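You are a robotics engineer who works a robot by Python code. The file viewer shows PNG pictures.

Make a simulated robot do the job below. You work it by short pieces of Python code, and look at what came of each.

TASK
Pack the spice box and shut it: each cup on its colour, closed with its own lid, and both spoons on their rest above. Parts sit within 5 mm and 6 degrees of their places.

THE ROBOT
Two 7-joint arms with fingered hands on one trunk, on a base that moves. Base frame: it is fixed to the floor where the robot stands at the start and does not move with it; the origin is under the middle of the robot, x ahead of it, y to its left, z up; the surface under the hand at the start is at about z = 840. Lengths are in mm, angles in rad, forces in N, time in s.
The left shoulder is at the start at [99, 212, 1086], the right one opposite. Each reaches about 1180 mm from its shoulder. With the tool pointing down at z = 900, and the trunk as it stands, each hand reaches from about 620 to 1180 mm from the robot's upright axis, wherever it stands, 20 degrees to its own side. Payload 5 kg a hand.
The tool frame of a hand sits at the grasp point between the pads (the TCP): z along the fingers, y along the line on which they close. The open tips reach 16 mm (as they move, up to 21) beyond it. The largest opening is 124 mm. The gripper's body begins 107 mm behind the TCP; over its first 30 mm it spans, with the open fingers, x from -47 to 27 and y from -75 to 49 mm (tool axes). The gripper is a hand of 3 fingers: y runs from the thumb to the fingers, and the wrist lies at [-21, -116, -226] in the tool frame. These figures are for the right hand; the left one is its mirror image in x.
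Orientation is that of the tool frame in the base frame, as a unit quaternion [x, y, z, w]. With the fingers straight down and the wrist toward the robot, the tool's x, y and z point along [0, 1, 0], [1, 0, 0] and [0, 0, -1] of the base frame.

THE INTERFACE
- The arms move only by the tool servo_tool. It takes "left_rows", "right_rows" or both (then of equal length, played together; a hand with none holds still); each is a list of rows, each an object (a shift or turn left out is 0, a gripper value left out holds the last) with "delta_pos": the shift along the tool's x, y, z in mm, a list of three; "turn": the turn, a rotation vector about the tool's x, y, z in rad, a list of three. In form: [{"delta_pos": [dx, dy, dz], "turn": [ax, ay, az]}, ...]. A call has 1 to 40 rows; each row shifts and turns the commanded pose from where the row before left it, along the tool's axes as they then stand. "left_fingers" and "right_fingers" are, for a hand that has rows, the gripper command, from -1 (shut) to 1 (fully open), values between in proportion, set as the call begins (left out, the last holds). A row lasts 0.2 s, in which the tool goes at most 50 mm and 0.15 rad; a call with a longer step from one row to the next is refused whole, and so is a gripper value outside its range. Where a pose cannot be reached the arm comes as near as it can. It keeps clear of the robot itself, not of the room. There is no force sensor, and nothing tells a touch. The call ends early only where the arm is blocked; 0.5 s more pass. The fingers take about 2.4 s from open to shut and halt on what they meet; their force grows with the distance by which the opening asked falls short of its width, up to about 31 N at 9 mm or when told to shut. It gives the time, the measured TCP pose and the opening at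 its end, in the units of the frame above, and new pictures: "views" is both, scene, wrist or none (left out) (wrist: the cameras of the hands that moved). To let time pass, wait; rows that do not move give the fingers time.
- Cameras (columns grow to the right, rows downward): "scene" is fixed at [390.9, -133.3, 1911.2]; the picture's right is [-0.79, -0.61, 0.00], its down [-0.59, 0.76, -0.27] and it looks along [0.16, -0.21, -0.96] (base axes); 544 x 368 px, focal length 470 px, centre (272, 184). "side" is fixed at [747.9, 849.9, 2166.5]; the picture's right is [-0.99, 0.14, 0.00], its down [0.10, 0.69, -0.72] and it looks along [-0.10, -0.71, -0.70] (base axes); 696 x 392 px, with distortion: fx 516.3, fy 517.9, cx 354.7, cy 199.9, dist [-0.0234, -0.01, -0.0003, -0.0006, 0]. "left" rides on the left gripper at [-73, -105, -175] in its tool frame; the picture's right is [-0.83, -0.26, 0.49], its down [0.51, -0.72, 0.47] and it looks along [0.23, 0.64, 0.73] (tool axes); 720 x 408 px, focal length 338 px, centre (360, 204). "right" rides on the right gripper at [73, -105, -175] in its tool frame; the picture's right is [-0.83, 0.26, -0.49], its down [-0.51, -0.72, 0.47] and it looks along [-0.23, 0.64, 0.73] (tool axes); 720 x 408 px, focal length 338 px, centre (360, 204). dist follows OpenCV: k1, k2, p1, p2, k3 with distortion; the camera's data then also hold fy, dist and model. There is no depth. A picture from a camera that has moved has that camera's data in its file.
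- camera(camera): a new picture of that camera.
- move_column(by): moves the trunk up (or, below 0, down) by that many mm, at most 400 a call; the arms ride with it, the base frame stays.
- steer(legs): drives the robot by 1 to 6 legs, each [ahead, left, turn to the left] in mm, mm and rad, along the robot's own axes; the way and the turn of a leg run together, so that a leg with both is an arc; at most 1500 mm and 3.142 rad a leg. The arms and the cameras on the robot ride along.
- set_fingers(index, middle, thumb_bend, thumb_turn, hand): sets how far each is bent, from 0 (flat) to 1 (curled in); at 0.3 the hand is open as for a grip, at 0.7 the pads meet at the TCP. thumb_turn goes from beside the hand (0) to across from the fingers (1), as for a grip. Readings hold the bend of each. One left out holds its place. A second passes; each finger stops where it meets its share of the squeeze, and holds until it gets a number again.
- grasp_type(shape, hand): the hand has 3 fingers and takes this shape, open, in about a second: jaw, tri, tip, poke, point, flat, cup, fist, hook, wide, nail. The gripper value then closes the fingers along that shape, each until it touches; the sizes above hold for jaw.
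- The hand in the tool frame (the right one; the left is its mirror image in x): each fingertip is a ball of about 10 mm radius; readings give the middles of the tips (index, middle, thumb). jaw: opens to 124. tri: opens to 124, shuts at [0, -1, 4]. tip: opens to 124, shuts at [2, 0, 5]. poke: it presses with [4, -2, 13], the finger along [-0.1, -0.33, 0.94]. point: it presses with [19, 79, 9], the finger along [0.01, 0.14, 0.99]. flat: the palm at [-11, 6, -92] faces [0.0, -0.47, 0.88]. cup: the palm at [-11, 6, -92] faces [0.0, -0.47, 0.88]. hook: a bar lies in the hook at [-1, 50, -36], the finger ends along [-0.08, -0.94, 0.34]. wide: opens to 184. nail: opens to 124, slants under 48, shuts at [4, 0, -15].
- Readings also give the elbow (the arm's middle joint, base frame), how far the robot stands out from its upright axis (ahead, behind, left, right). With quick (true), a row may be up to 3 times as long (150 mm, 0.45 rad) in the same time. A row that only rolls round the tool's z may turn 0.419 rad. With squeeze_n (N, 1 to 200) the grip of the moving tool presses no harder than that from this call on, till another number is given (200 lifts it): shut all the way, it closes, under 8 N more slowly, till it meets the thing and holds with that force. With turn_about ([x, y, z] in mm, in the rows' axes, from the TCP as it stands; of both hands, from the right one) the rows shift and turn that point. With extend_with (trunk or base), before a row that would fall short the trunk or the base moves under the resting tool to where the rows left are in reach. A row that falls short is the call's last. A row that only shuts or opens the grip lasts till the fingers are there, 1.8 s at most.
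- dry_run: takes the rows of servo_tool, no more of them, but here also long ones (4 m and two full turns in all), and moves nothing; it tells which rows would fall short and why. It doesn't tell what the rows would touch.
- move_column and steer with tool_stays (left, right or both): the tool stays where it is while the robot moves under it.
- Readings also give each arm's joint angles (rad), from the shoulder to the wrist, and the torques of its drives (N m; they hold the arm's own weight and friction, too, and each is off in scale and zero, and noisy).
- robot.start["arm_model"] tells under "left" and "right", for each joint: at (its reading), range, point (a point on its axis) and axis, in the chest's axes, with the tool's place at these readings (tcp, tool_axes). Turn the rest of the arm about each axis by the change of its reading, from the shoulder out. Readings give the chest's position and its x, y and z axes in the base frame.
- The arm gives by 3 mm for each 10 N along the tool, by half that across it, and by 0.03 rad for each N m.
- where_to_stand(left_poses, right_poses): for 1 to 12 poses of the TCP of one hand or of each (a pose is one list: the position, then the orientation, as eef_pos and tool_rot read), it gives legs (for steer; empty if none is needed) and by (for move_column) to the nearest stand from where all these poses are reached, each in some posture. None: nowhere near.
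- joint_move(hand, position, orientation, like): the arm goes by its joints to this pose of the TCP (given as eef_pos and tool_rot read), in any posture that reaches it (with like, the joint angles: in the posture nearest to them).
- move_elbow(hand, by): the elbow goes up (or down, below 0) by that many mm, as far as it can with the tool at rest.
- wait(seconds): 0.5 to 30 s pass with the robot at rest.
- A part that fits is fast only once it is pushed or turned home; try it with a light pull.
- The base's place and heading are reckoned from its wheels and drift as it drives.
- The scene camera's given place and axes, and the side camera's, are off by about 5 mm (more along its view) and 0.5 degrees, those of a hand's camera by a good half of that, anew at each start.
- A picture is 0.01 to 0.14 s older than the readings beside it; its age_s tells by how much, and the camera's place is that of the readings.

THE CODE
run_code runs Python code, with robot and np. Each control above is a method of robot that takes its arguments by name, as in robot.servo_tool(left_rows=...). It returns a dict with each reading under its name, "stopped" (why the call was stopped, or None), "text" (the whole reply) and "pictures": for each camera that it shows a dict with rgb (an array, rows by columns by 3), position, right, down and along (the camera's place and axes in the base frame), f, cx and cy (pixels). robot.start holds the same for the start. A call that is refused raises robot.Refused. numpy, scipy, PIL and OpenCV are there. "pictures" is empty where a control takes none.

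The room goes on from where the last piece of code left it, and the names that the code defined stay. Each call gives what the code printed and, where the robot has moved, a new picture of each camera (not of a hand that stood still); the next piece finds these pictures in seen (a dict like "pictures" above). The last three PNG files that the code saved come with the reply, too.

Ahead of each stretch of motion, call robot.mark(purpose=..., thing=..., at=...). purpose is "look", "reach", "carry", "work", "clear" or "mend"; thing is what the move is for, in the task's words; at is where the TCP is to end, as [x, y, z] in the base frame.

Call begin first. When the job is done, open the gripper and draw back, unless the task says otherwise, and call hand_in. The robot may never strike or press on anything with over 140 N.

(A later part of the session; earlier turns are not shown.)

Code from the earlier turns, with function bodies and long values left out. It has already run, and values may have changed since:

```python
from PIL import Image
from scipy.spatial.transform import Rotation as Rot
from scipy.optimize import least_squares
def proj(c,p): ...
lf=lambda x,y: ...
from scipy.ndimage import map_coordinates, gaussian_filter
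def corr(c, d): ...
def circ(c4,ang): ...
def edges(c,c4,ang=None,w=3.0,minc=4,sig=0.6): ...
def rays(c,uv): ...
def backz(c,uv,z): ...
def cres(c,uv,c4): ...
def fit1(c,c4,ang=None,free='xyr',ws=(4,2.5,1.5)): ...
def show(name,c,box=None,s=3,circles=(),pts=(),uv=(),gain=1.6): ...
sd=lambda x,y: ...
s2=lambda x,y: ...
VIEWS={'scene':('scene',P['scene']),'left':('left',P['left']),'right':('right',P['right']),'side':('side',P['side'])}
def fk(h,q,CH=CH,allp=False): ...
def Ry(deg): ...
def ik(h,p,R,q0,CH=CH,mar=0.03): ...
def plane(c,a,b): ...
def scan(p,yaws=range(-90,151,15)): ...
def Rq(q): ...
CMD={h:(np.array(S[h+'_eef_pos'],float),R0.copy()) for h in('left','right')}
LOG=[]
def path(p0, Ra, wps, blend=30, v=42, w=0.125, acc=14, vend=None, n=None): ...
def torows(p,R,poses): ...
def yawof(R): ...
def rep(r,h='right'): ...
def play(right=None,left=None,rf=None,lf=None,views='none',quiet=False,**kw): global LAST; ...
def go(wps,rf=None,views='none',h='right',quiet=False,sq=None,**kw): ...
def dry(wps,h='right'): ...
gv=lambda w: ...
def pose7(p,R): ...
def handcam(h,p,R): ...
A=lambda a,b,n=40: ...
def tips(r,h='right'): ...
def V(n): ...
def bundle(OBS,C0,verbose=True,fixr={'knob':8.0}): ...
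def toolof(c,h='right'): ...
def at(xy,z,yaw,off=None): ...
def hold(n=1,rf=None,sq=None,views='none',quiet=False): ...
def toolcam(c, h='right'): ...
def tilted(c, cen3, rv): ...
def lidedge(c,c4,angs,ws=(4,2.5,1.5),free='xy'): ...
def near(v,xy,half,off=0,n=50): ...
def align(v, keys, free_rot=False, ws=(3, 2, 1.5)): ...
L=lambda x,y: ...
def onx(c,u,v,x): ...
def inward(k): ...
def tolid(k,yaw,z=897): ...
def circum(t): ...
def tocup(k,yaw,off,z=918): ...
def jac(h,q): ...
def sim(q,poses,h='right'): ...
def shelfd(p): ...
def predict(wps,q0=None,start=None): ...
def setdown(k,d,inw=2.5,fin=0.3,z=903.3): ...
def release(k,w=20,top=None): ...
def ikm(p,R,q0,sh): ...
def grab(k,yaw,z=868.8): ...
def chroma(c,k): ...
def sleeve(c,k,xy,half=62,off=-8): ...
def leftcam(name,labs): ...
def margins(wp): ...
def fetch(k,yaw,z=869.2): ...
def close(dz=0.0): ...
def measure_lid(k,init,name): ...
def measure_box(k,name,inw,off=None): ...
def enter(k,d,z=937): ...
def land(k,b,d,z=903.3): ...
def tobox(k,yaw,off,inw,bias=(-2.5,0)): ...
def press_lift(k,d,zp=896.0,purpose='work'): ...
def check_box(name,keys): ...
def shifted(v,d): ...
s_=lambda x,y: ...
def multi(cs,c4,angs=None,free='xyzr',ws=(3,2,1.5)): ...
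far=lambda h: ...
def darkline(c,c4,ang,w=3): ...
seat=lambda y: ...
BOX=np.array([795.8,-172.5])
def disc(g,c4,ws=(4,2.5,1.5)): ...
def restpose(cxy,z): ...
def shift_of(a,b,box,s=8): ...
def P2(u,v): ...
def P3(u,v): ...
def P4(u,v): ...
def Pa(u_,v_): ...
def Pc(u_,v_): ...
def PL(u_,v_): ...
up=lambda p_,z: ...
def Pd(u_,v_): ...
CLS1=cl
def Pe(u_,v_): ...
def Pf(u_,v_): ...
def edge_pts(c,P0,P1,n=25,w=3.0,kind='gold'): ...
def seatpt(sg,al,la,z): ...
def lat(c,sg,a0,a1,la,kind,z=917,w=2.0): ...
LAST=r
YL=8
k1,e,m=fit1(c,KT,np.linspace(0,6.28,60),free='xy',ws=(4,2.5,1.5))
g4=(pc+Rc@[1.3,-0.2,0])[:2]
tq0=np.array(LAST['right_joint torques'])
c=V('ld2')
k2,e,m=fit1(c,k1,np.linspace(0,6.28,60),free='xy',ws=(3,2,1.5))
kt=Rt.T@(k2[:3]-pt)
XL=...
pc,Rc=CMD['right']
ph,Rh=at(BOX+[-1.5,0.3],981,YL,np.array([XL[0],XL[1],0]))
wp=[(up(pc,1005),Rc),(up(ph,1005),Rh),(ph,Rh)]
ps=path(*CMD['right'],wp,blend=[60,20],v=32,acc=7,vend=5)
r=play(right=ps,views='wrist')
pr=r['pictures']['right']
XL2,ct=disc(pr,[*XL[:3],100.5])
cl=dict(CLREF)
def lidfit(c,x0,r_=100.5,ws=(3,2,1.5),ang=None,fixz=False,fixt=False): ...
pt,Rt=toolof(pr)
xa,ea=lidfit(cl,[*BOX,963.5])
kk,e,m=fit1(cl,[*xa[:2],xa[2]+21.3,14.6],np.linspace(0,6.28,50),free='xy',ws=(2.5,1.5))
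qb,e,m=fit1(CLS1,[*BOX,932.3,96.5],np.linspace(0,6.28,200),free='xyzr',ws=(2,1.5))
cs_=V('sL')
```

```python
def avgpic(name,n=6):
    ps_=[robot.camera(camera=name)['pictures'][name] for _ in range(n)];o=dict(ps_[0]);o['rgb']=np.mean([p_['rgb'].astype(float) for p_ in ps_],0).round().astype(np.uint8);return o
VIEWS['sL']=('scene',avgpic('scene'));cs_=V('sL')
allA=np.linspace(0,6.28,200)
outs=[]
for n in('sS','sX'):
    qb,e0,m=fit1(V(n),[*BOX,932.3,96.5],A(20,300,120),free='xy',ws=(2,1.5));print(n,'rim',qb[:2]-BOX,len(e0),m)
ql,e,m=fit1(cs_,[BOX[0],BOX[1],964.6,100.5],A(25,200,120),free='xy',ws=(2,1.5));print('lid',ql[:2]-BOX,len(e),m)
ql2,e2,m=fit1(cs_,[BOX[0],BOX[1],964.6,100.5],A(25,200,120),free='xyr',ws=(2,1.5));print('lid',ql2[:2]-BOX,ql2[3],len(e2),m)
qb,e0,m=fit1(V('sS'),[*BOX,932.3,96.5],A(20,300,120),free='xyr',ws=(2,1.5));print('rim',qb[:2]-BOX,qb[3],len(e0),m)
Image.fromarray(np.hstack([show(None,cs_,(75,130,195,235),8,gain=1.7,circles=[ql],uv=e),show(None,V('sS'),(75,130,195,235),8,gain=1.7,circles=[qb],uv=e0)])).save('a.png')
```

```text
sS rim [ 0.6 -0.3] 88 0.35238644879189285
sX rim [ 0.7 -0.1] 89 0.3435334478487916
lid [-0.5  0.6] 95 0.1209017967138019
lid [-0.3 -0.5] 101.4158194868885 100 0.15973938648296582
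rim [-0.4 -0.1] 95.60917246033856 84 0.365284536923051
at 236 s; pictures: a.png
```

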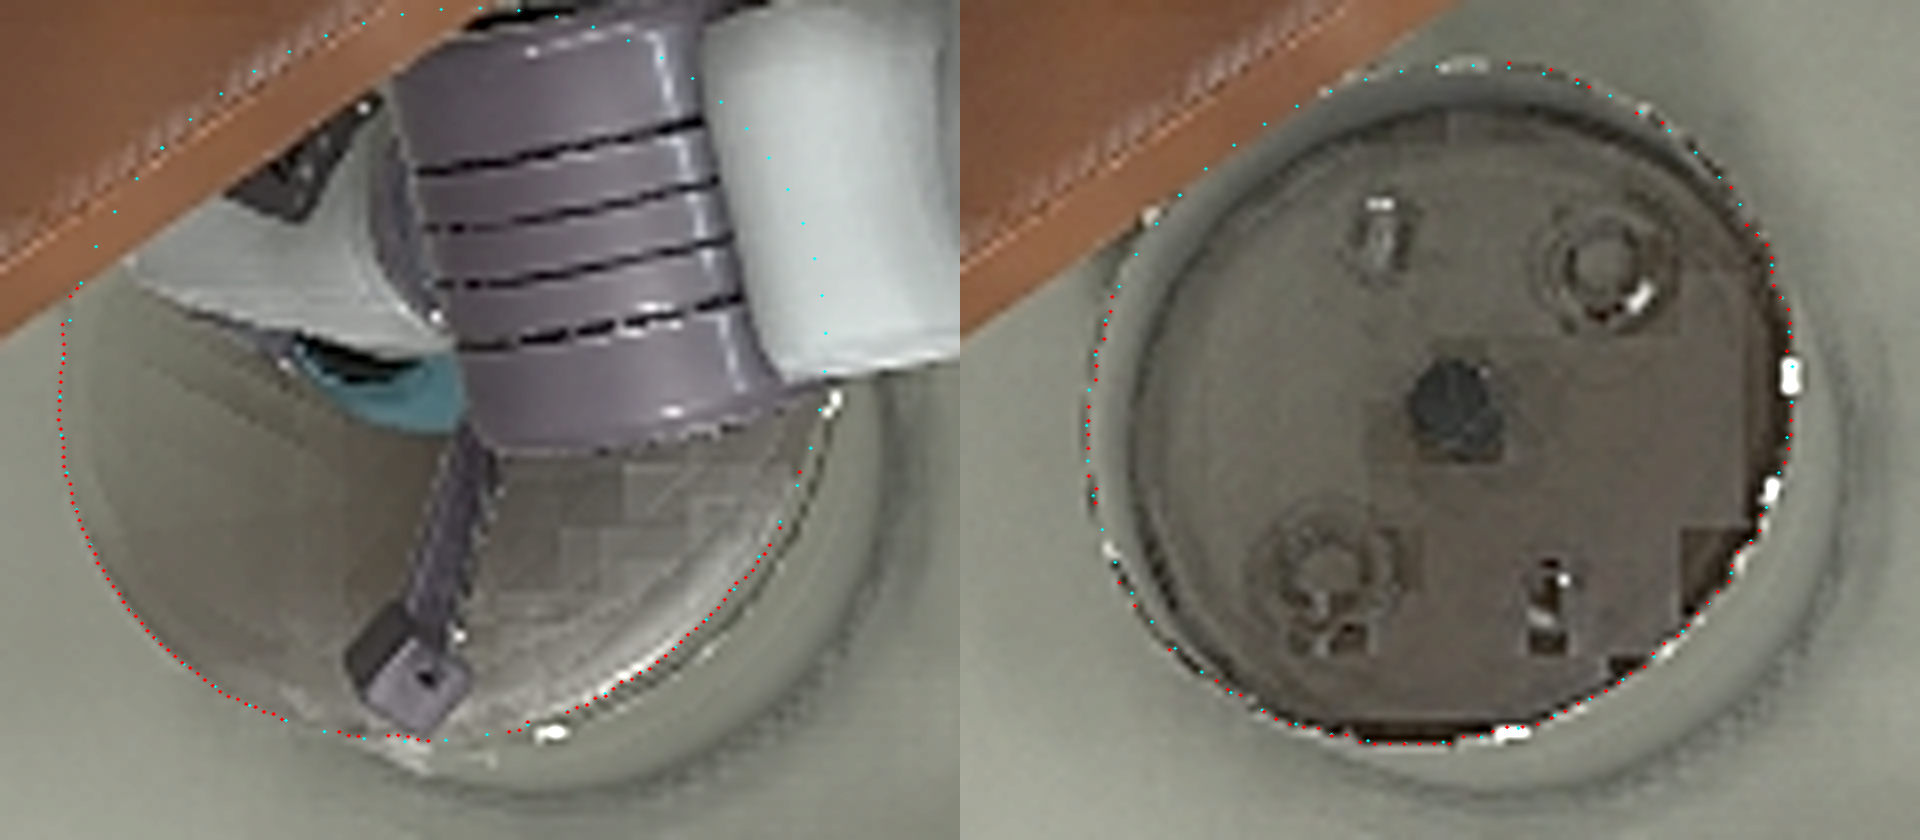

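```python
Q=Rot.from_rotvec([XL2[3],XL2[4],0]).as_matrix()
pc,Rc=CMD['right'];cen=pc+Rc@XL2[:3];RLd=Ry(YL)@Q.T
lxy=cen[:2]+[-0.4,-1.0];z0=cen[2]
def lidpose(dz,xy=None): return (np.r_[lxy if xy is None else xy,z0-dz]-RLd@XL2[:3],RLd)
tq0=np.array(LAST['right_joint torques'])
r=go([lidpose(10),lidpose(22)],v=6,acc=3,vend=1.5,blend=3,views='wrist')
print(np.array(r['right_joint torques'])-tq0)
pr=r['pictures']['right'];VIEWS['ld5']=('right',pr)
XL3,ct=disc(pr,[*XL2[:3],100.5])
cl=dict(CLREF);cl['rgb']=robot.camera(camera='left')['pictures']['left']['rgb']
xa,ea=lidfit(cl,[*BOX,942])
show('a.png',cl,(430,10,650,220),s=5,gain=1.4);
```

```text
right t=238.0 stop=None pos=[ 794.4 -171.6  959.1] err=[ 1.2 -2.4  0.1] rot err=[-0.2  0.1  0. ] yaw=8.0 w=19.9 tips=[[8.4, 19.5, 4.9], [-14.7, 18.9, 4.6], [0.7, -20.0, 2.7]] elbow=[339.9, -478.3, 1283.7] q=[-0.169, 2.227, 0.77, 1.895, 1.447, -0.81, 0.867]
[-0.4  0.3  0.5  0.4 -0.3 -0.   0. ]
disc in hand [-3.9  0.2 19.1] tilt [ 0.6 -0.2] 70 72
lid-box [0.7 0.8] z 942.9 tilt [-0.4  0.2] 145 161
at 238 s; pictures: scene, right, side, a.png
```

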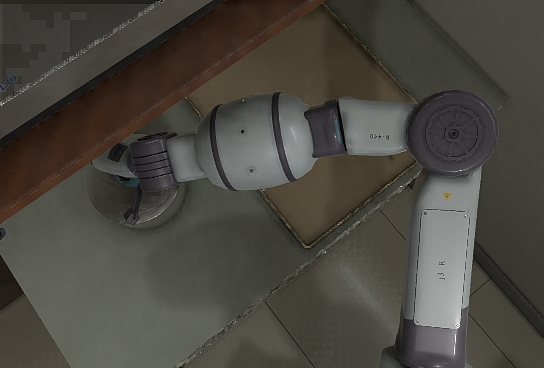

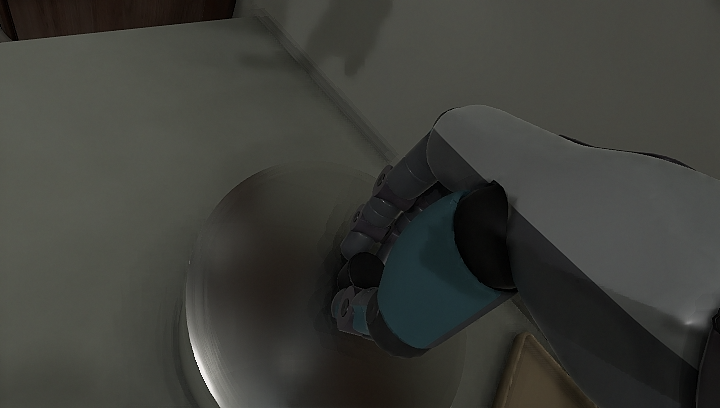

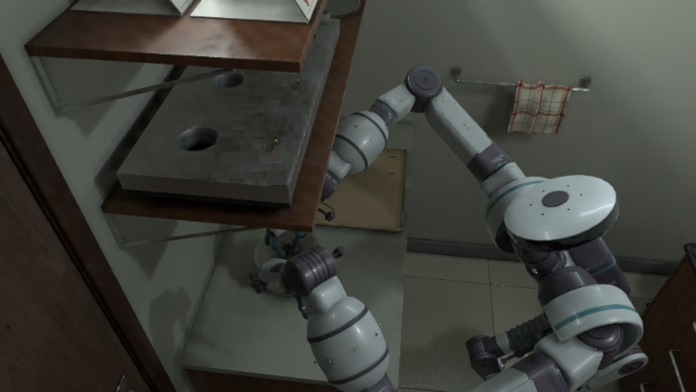

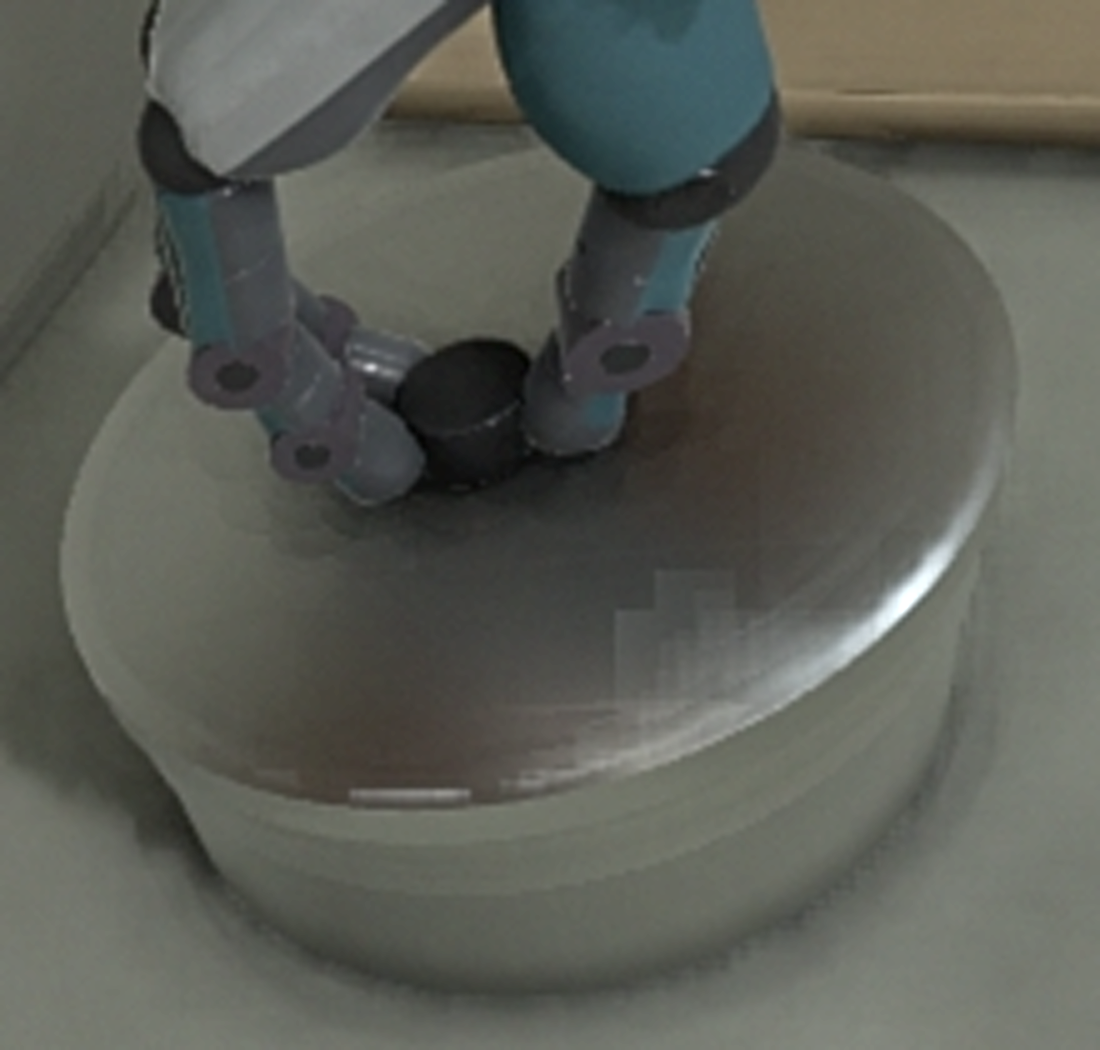

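```python
robot.mark(purpose='work',thing='box lid',at=list(lidpose(30.5)[0]))
def state(tag):
    global cl,pr
    cl=dict(CLREF);cl['rgb']=avgpic('left',3)['rgb'];pr=robot.camera(camera='right')['pictures']['right']
    print(tag,'dtorque',(np.array(LAST['right_joint torques'])-tq0).round(1))
    x_,_=lidfit(cl,[*BOX,936]);kk,e,m=fit1(cl,[*BOX,x_[2]+21.3,14.6],np.linspace(0,6.28,50),free='xz',ws=(2.5,1.5));print('  knob top z (y fixed)',kk.round(1))
    disc(pr,[*XL2[:3],100.5]);return cl
r=play(right=[lidpose(d_) for d_ in(24,27,30,32,34,36,37)])
clA=state('press 37')
show('a.png',cl,(430,10,650,220),s=5,gain=1.4);
```

```text
right t=239.4 stop=None pos=[ 793.  -170.9  953.9] err=[-0.2 -1.7  9.9] rot err=[ 0.  -0.1  0. ] yaw=8.0 w=20.1 tips=[[8.4, 19.5, 4.9], [-14.7, 18.9, 4.6], [0.7, -20.0, 2.7]] elbow=[343.6, -478.7, 1282.2] q=[-0.178, 2.225, 0.764, 1.899, 1.433, -0.798, 0.88]
press 37 dtorque [-14.7   0.7  -6.5   3.9   0.8  -1.2  -0.2]
lid-box [0.9 1. ] z 935.9 tilt [-0.1  0.1] 151 162
  knob top z (y fixed) [ 797.5 -172.5  956.1   14.6]
disc in hand [-3.7  0.1 18.5] tilt [ 0.6 -0.1] 70 72
at 239 s; pictures: scene, right, side, a.png
```

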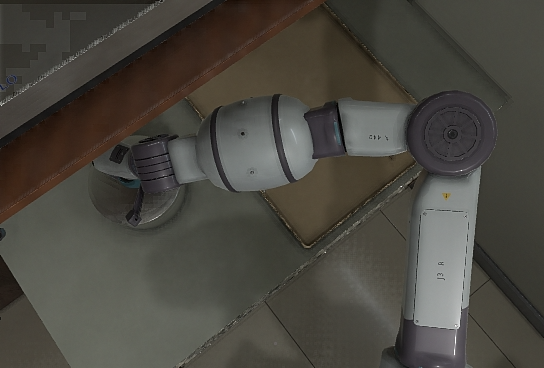

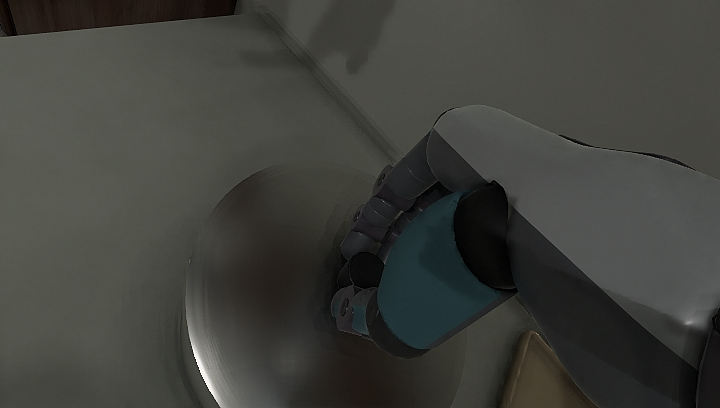

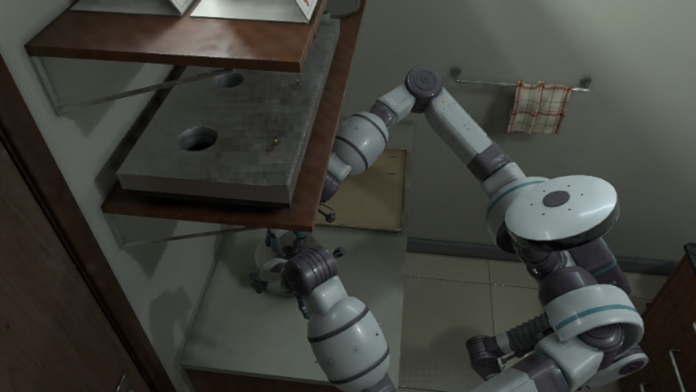

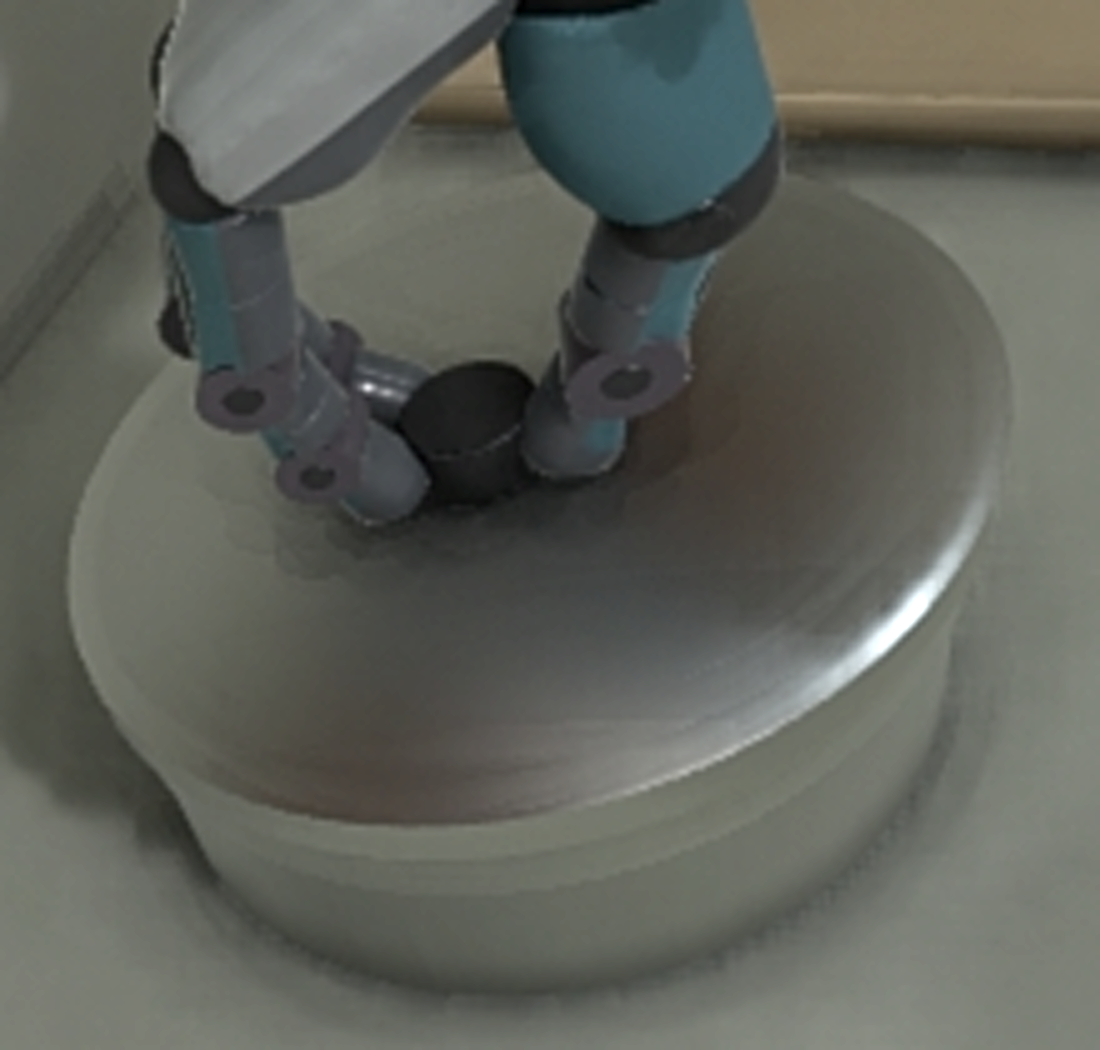

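```python
r=play(right=[lidpose(d_) for d_ in(39,41,43,43)])
clB=state('press 43')
BX={'knob':(508,78,540,104),'left edge':(440,105,470,165),'near edge':(490,160,570,182),'right edge':(605,55,640,130),'foot':(470,190,590,214)}
def cmp(a,b): print({k:shift_of(a,b,v)[0] for k,v in BX.items()})
cmp(clA,clB)
show('a.png',cl,(430,10,650,220),s=5,gain=1.4);
```

```text
right t=240.4 stop=None pos=[ 792.5 -169.8  952. ] err=[-0.7 -0.6 14. ] rot err=[ 0.2 -0.1  0. ] yaw=8.0 w=20.8 tips=[[8.4, 19.5, 4.9], [-16.0, 18.2, 4.4], [0.7, -20.0, 2.7]] elbow=[342.5, -475.6, 1282.1] q=[-0.182, 2.227, 0.763, 1.894, 1.436, -0.794, 0.876]
press 43 dtorque [-21.3  -0.9 -10.    5.2   0.6  -2.1  -0.4]
lid-box [2.  0.6] z 934.1 tilt [-0.1  0.2] 151 161
  knob top z (y fixed) [ 798.4 -172.5  954.7   14.6]
disc in hand [-4.   0.1 18.2] tilt [ 0.8 -0.1] 69 70
{'knob': [-0.62, 0.88], 'left edge': [-0.12, 0.62], 'near edge': [-0.5, 0.38], 'right edge': [-1.38, 0.75], 'foot': [-0.5, 0.0]}
at 240 s; pictures: scene, side, a.png
```

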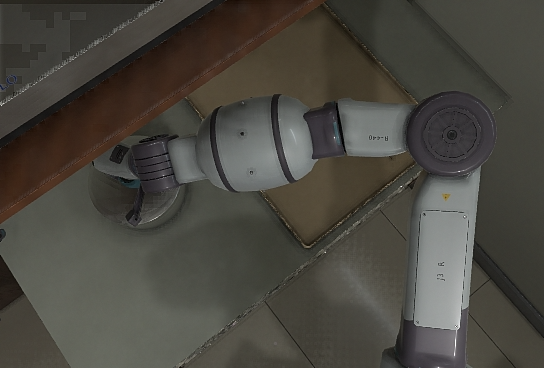

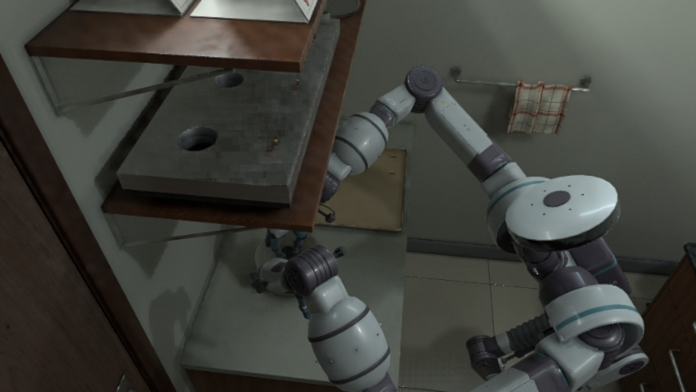

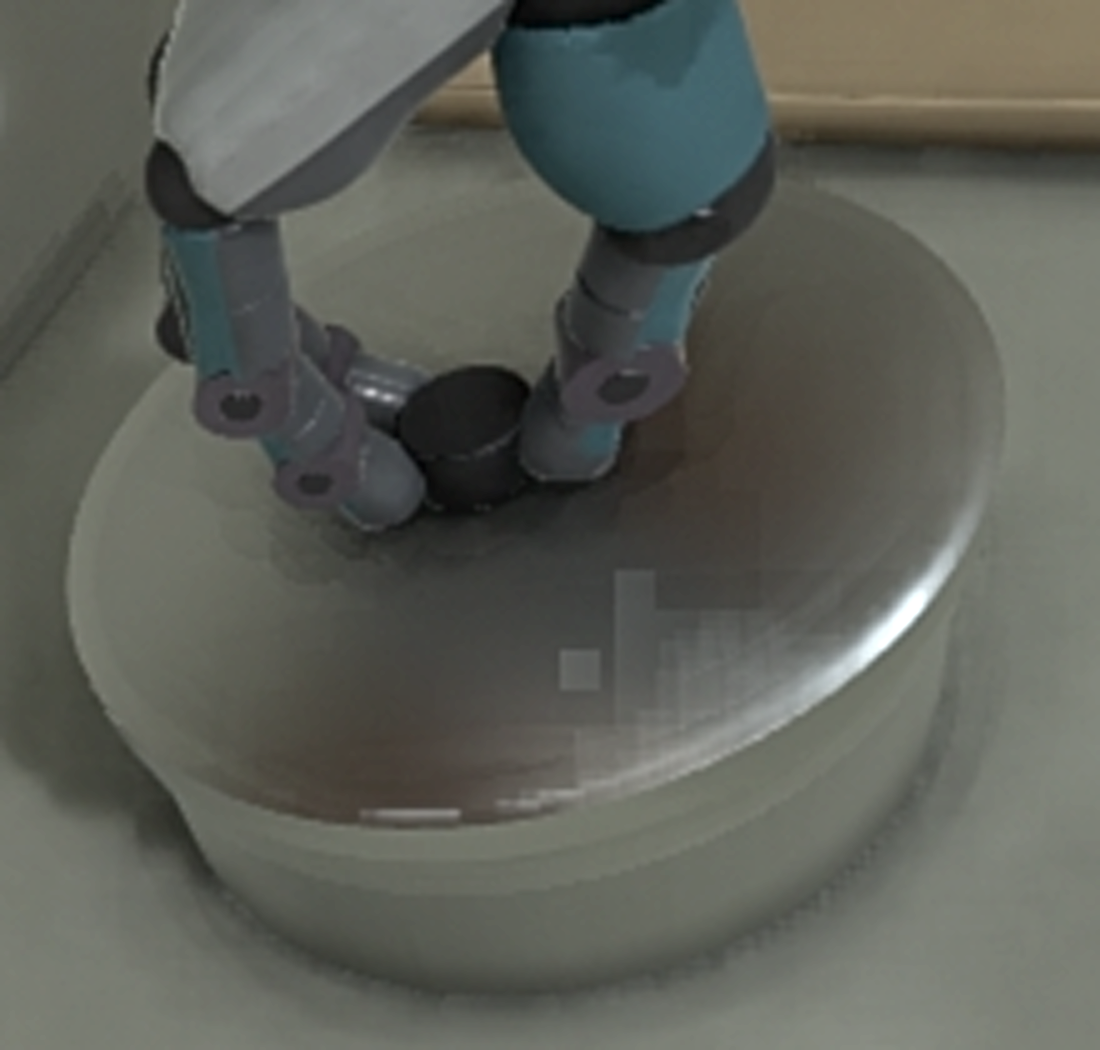

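```python
r=play(right=[lidpose(d_) for d_ in(38,33,29,26.5,25.3,25.3)])
clC=state('pull')
cmp(clB,clC)
show('a.png',cl,(430,10,650,220),s=5,gain=1.4);
```

```text
right t=241.7 stop=None pos=[ 794.5 -169.8  953.1] err=[ 1.3 -0.6 -2.6] rot err=[ 0.  -0.1  0. ] yaw=8.0 w=20.4 tips=[[8.4, 19.5, 4.9], [-16.0, 18.2, 4.4], [0.7, -20.0, 2.7]] elbow=[344.6, -478.2, 1280.0] q=[-0.192, 2.218, 0.782, 1.899, 1.426, -0.81, 0.878]
pull dtorque [ 8.  -0.8  4.5 -2.3 -1.2  0.6  0.1]
lid-box [0.5 0.3] z 936.3 tilt [-0.1  0. ] 149 161
  knob top z (y fixed) [ 796.9 -172.5  957.2   14.6]
disc in hand [-4.  -0.3 18.8] tilt [0.6 0.2] 64 67
{'knob': [1.25, -1.62], 'left edge': [0.5, -1.12], 'near edge': [1.12, -1.0], 'right edge': [2.0, -1.38], 'foot': [0.75, -0.75]}
at 242 s; pictures: scene, left, side, a.png
```

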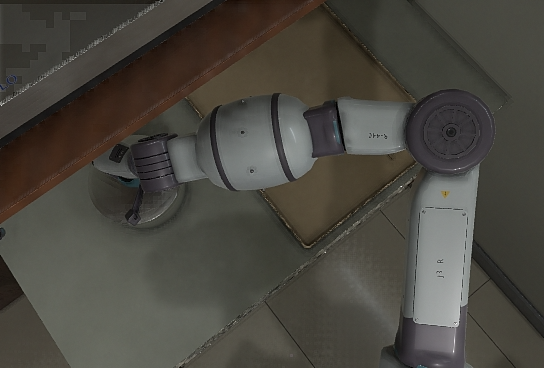

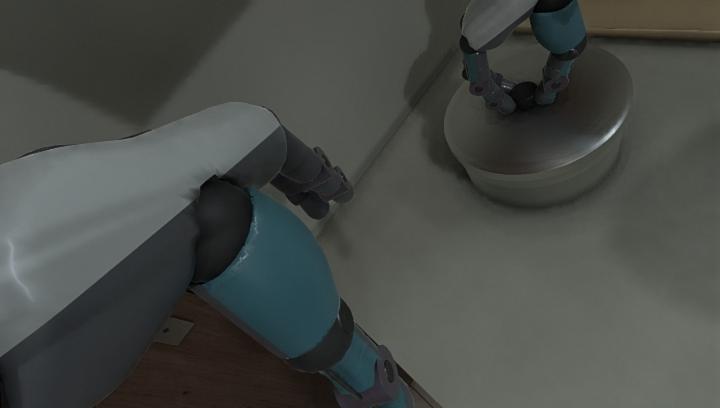

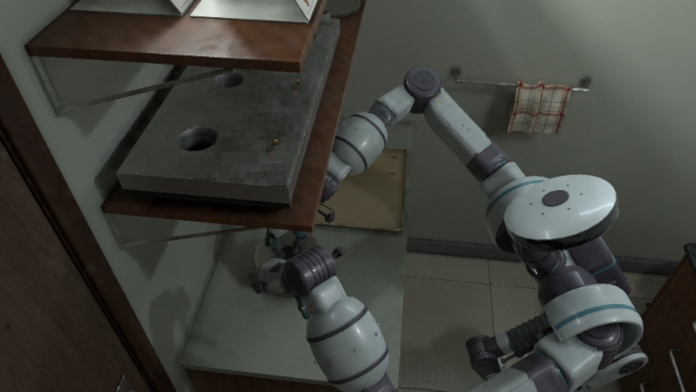

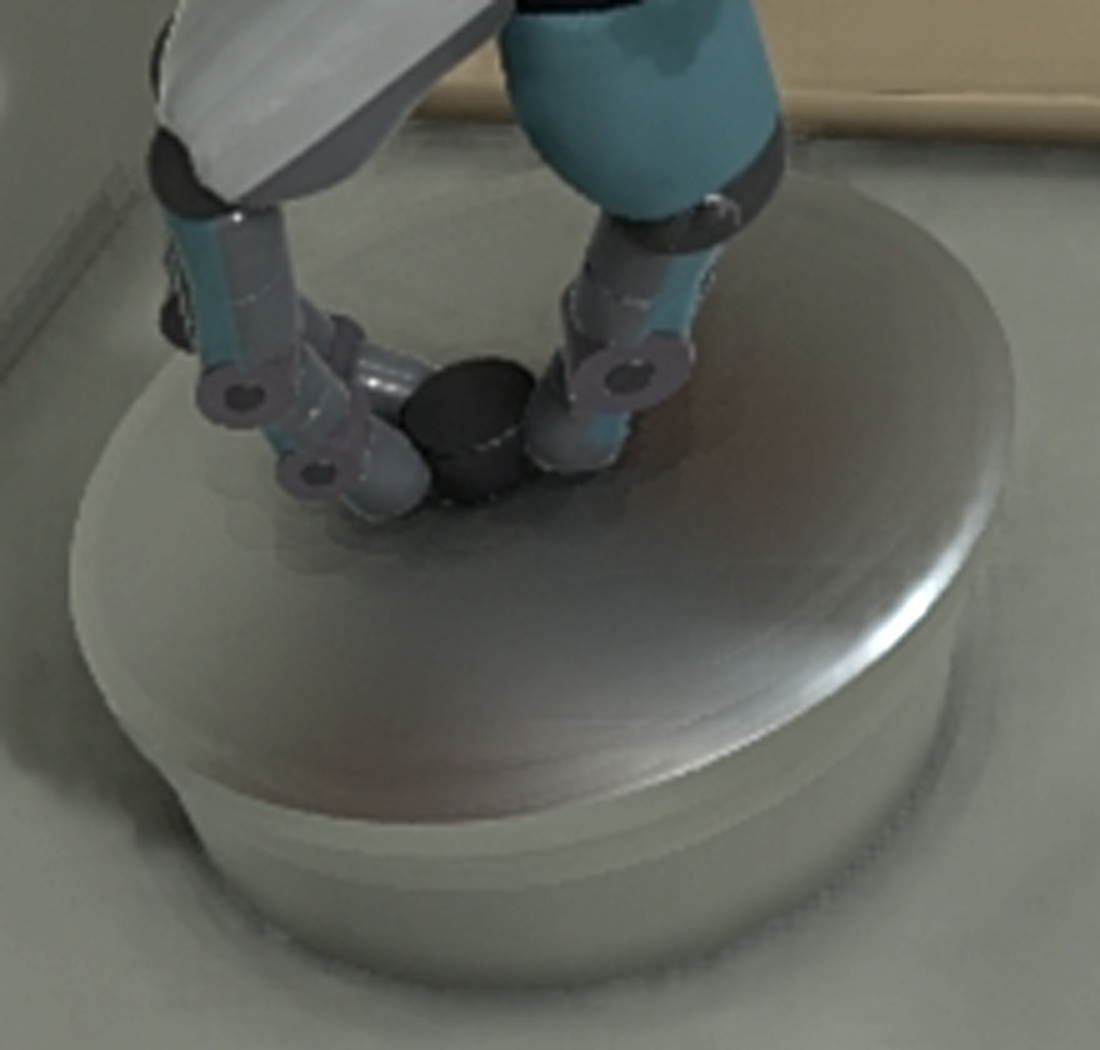

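```python
def zedge(c,r_,z_,w=2.0,ang=A(85,135,40)):
    im=np.array(c['rgb']).astype(float).sum(2);zs=np.arange(z_-5,z_+5.01,0.1)
    prof=[]
    for zz in zs:
        q_=proj(c,circ([*BOX,zz,r_],ang))-0.5;prof.append(map_coordinates(im,[q_[:,1],q_[:,0]],order=3).mean())
    g=abs(np.gradient(gaussian_filter(np.array(prof),4)));i=np.argmax(g);m=(g>.7*g[i])&(abs(zs-zs[i])<2);return np.sum(zs[m]*g[m])/g[m].sum()
for nm,c_ in(('press37',clA),('press43',clB),('pull',clC)):
    a_,b_,c3,d_=zedge(c_,100.5,935),zedge(c_,100.5,921),zedge(c_,97,901),zedge(c_,97,843)
    print(nm,'lid top %.1f skirt bottom %.1f band %.1f foot %.1f | top-band %.2f skirt-band %.2f'%(a_,b_,c3,d_,a_-c3,b_-c3),'tray',shift_of(clA,c_,(605,18,700,50))[0],'wall',shift_of(clA,c_,(360,60,440,150))[0])
Image.fromarray(np.hstack([show(None,c_,(500,150,560,220),10,gain=2) for c_ in(clA,clB,clC)])).save('a.png')
```

```text
press37 lid top 937.8 skirt bottom 920.8 band 899.2 foot 846.1 | top-band 38.64 skirt-band 21.59 tray [0.0, 0.0] wall [0.0, 0.0]
press43 lid top 933.2 skirt bottom 920.4 band 899.6 foot 840.2 | top-band 33.60 skirt-band 20.80 tray [-5.0, 0.12] wall [0.12, 0.0]
pull lid top 938.5 skirt bottom 922.1 band 901.1 foot 841.8 | top-band 37.39 skirt-band 20.95 tray [1.88, -0.5] wall [0.0, -0.12]
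at 242 s; pictures: a.png
```

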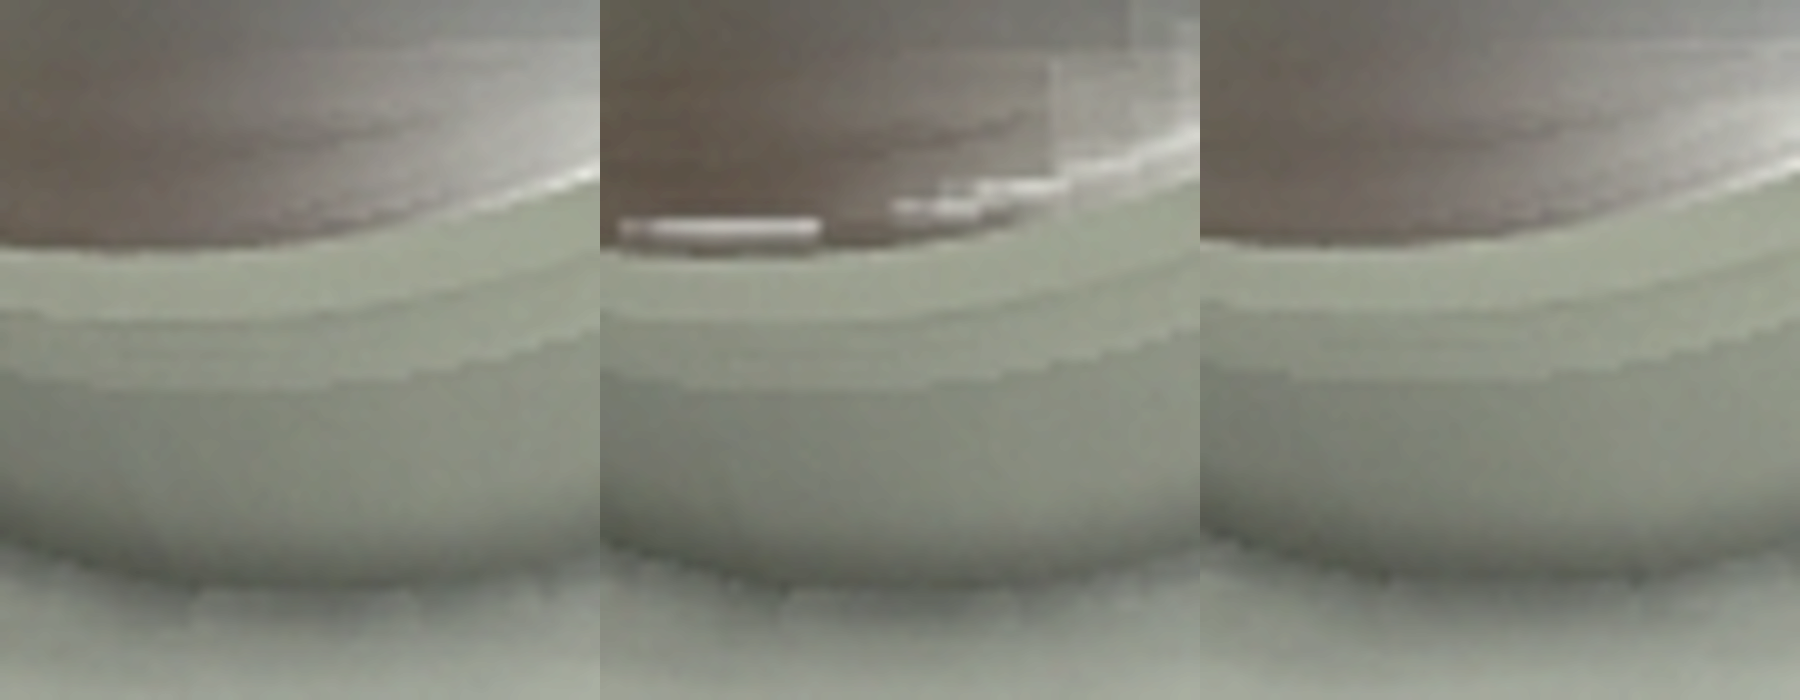

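```python
pe=np.array([700,-330,1080.])
robot.mark(purpose='clear',thing='box lid',at=list(pe))
r=play(right=[lidpose(27.5),lidpose(28.8)])
pc,Rc=CMD['right']
first=[(pc+[0,0,dz],Rc) for dz in(0,0.5,2,6,16)]
rest_=path(*first[-1],[(up(pc,1030),Ry(YL)),(pe,Ry(YL))],blend=35,v=36,acc=30,vend=10)
r=play(right=first+rest_,rf=1,views='wrist')
cl=dict(CLREF);cl['rgb']=avgpic('left',4)['rgb']
xa,ea=lidfit(cl,[*BOX,935])
print('skirt-band',zedge(cl,100.5,921)-zedge(cl,97,901))
VIEWS['sE']=('scene',avgpic('scene',4));cs_=V('sE')
ql,e,m=fit1(cs_,[*BOX,935,100.5],A(20,300,140),free='xy',ws=(2,1.5));print('scene lid',ql[:2]-BOX,len(e),m)
show('a.png',cl,(430,10,650,220),s=5,gain=1.4);show('b.png',cs_,None,2.5,gain=1.5);show('c.png',r['pictures']['right'],None,2,gain=1.5);
```

```text
right t=242.3 stop=None pos=[ 794.5 -169.7  952.8] err=[ 1.3 -0.5  0.6] rot err=[ 0.1 -0.1  0. ] yaw=8.0 w=20.4 tips=[[8.4, 19.5, 4.9], [-16.0, 18.2, 4.4], [0.4, -20.6, 3.4]] elbow=[344.6, -478.2, 1280.0] q=[-0.192, 2.218, 0.782, 1.899, 1.422, -0.808, 0.881]
right t=250.5 stop=None pos=[ 701.3 -330.5 1081.2] err=[ 1.3 -0.5  1.2] rot err=[ 0.2 -0.2  0. ] yaw=8.0 w=119.3 tips=[[9.3, 70.2, 3.5], [-15.8, 72.1, 4.9], [-0.2, -71.5, 1.9]] elbow=[197.2, -561.1, 1222.1] q=[0.136, 1.864, 0.785, 1.901, 1.649, -1.138, 0.436]
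lid-box [ 1.2 -0. ] z 935.8 tilt [-0.2  0.1] 165 173
skirt-band 20.940494806998004
scene lid [ 0.4 -1.1] 126 0.19686918647739518
at 250 s; pictures: scene, right, side, a.png, b.png, c.png
```

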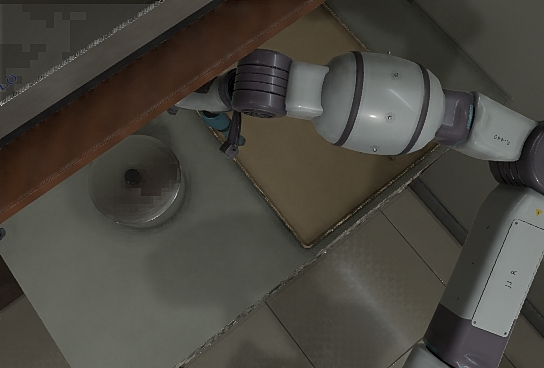

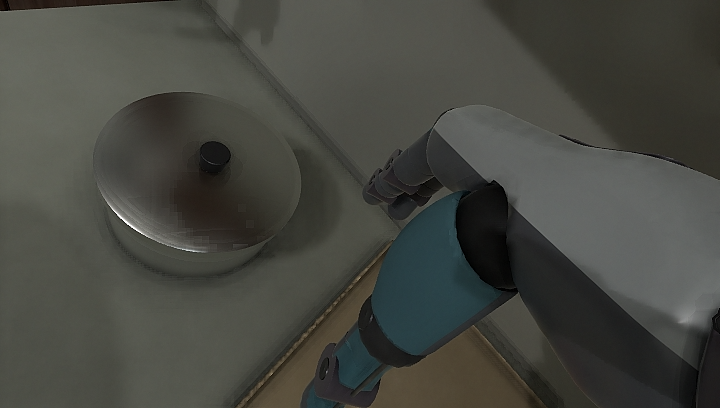

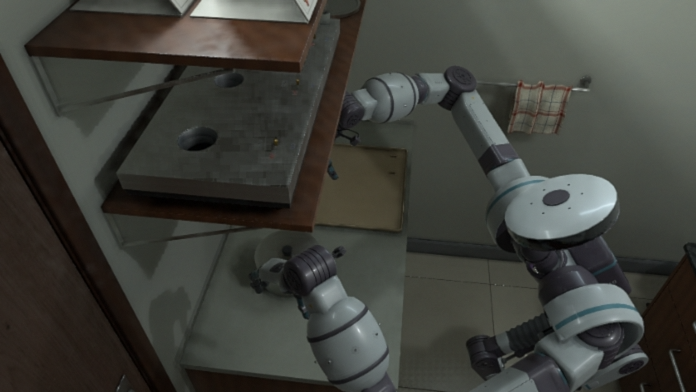

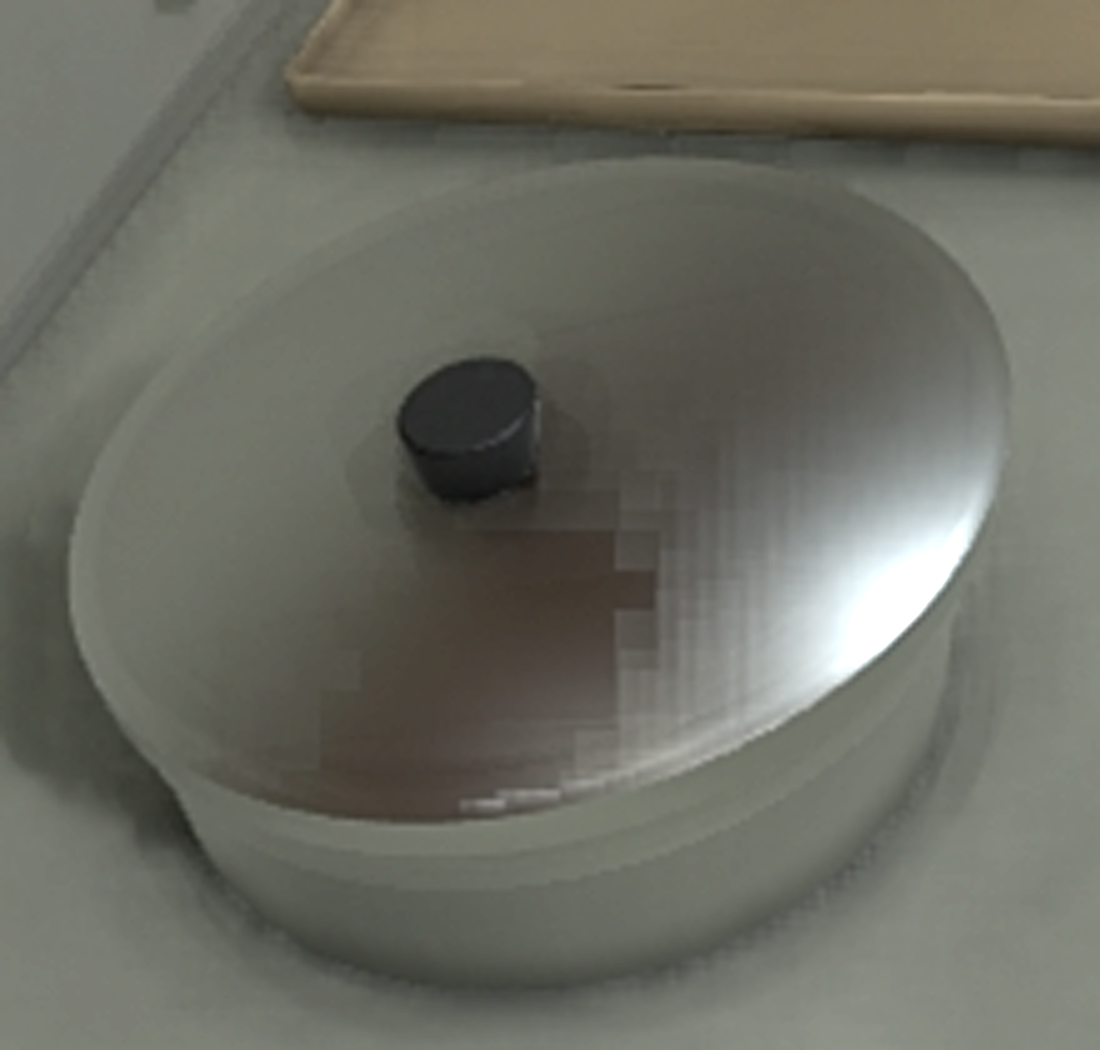

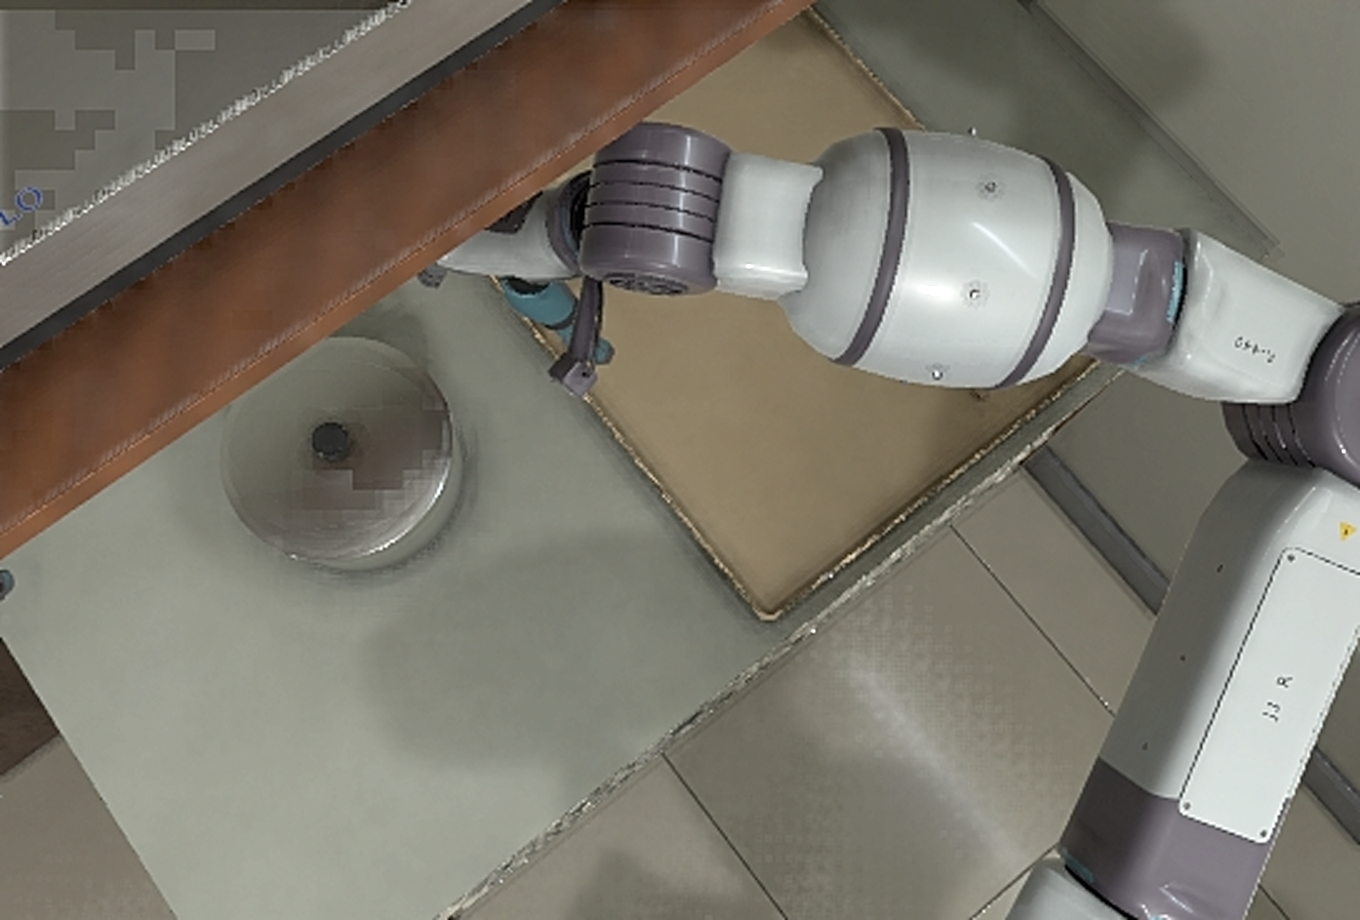

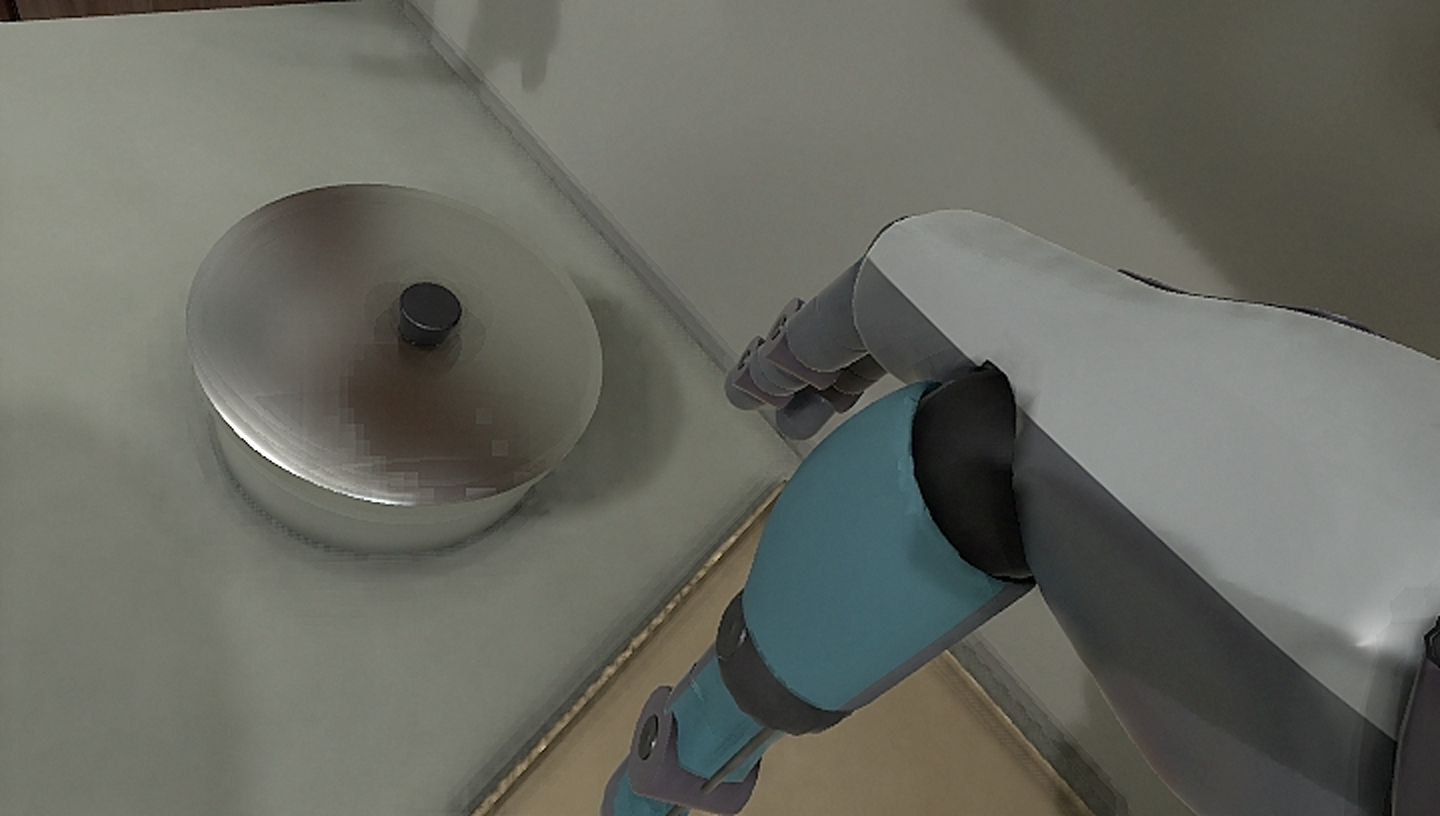

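```python
print(len(first),len(rest_));print(r['text'][:900])
qs_=sim(LOG[-2]['right_joint angles'],first+rest_)
print('shelf dist',[round(min(shelfd(x_) for x_ in fk('right',q_,allp=True)[2][3:])) for q_ in qs_])
s0=np.array(robot.start['pictures']['side']['rgb']);s1=avgpic('side',3)['rgb']
c0=np.array(robot.start['pictures']['scene']['rgb']);c1_=VIEWS['sE'][1]['rgb']
Image.fromarray(np.vstack([s0,s1])).resize((1044,1176)).save('a.png');Image.fromarray(np.vstack([c0,c1_])).resize((816,1104)).save('b.png')
print(shift_of({'rgb':s0},{'rgb':s1},(110,90,300,215)),shift_of({'rgb':s0},{'rgb':s1},(70,8,320,60)),shift_of({'rgb':c0},{'rgb':c1_},(280,215,335,255)))
```

```text
5 9
time: 250.5
left_eef_pos: [806.4, 107.9, 1099.8]
left_tool_rot: [0.923, 0.386, 0.001, -0.002]
left_width: 123.8
left_shape: jaw
left_bend: [0.3, 0.3, 0.3, 0.97]
left_fingertips: [[-8.5, 70.9, 3.8], [15.3, 71.4, 5.5], [0.2, -72.5, 2.4]]
left_joint angles: [2.046, 0.422, -0.803, 1.606, 1.241, -1.649, 0.218]
left_joint torques: [42.12, -0.08, 10.44, 6.86, -0.01, 0.89, -0.34]
left_elbow: [544.7, 486.7, 1048.8]
right_eef_pos: [701.3, -330.5, 1081.2]
right_tool_rot: [0.656, 0.755, 0.002, 0.0]
right_width: 119.3
right_shape: jaw
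right_bend: [0.3, 0.3, 0.17, 0.98]
right_fingertips: [[9.3, 70.2, 3.5], [-15.8, 72.1, 4.9], [-0.2, -71.5, 1.9]]
right_joint angles: [0.136, 1.864, 0.785, 1.901, 1.649, -1.138, 0.436]
right_joint torques: [34.09, 37.56, 12.59, -7.6, -0.69, 1.79, 0.49]
right_elbow: [197.2, -561.1, 1222.1]
right joints allow a turn about the tool's z of: [2.793, -3.142]
trunk travel left (
shelf dist [184, 183, 183, 181, 178, 171, 161, 145, 136, 127, 118, 111, 106, 104]
([0.0, 0.0], 1.0) ([0.0, 0.0], 1.0) ([0.0, 0.12], 0.5)
at 250 s; pictures: a.png, b.png
```

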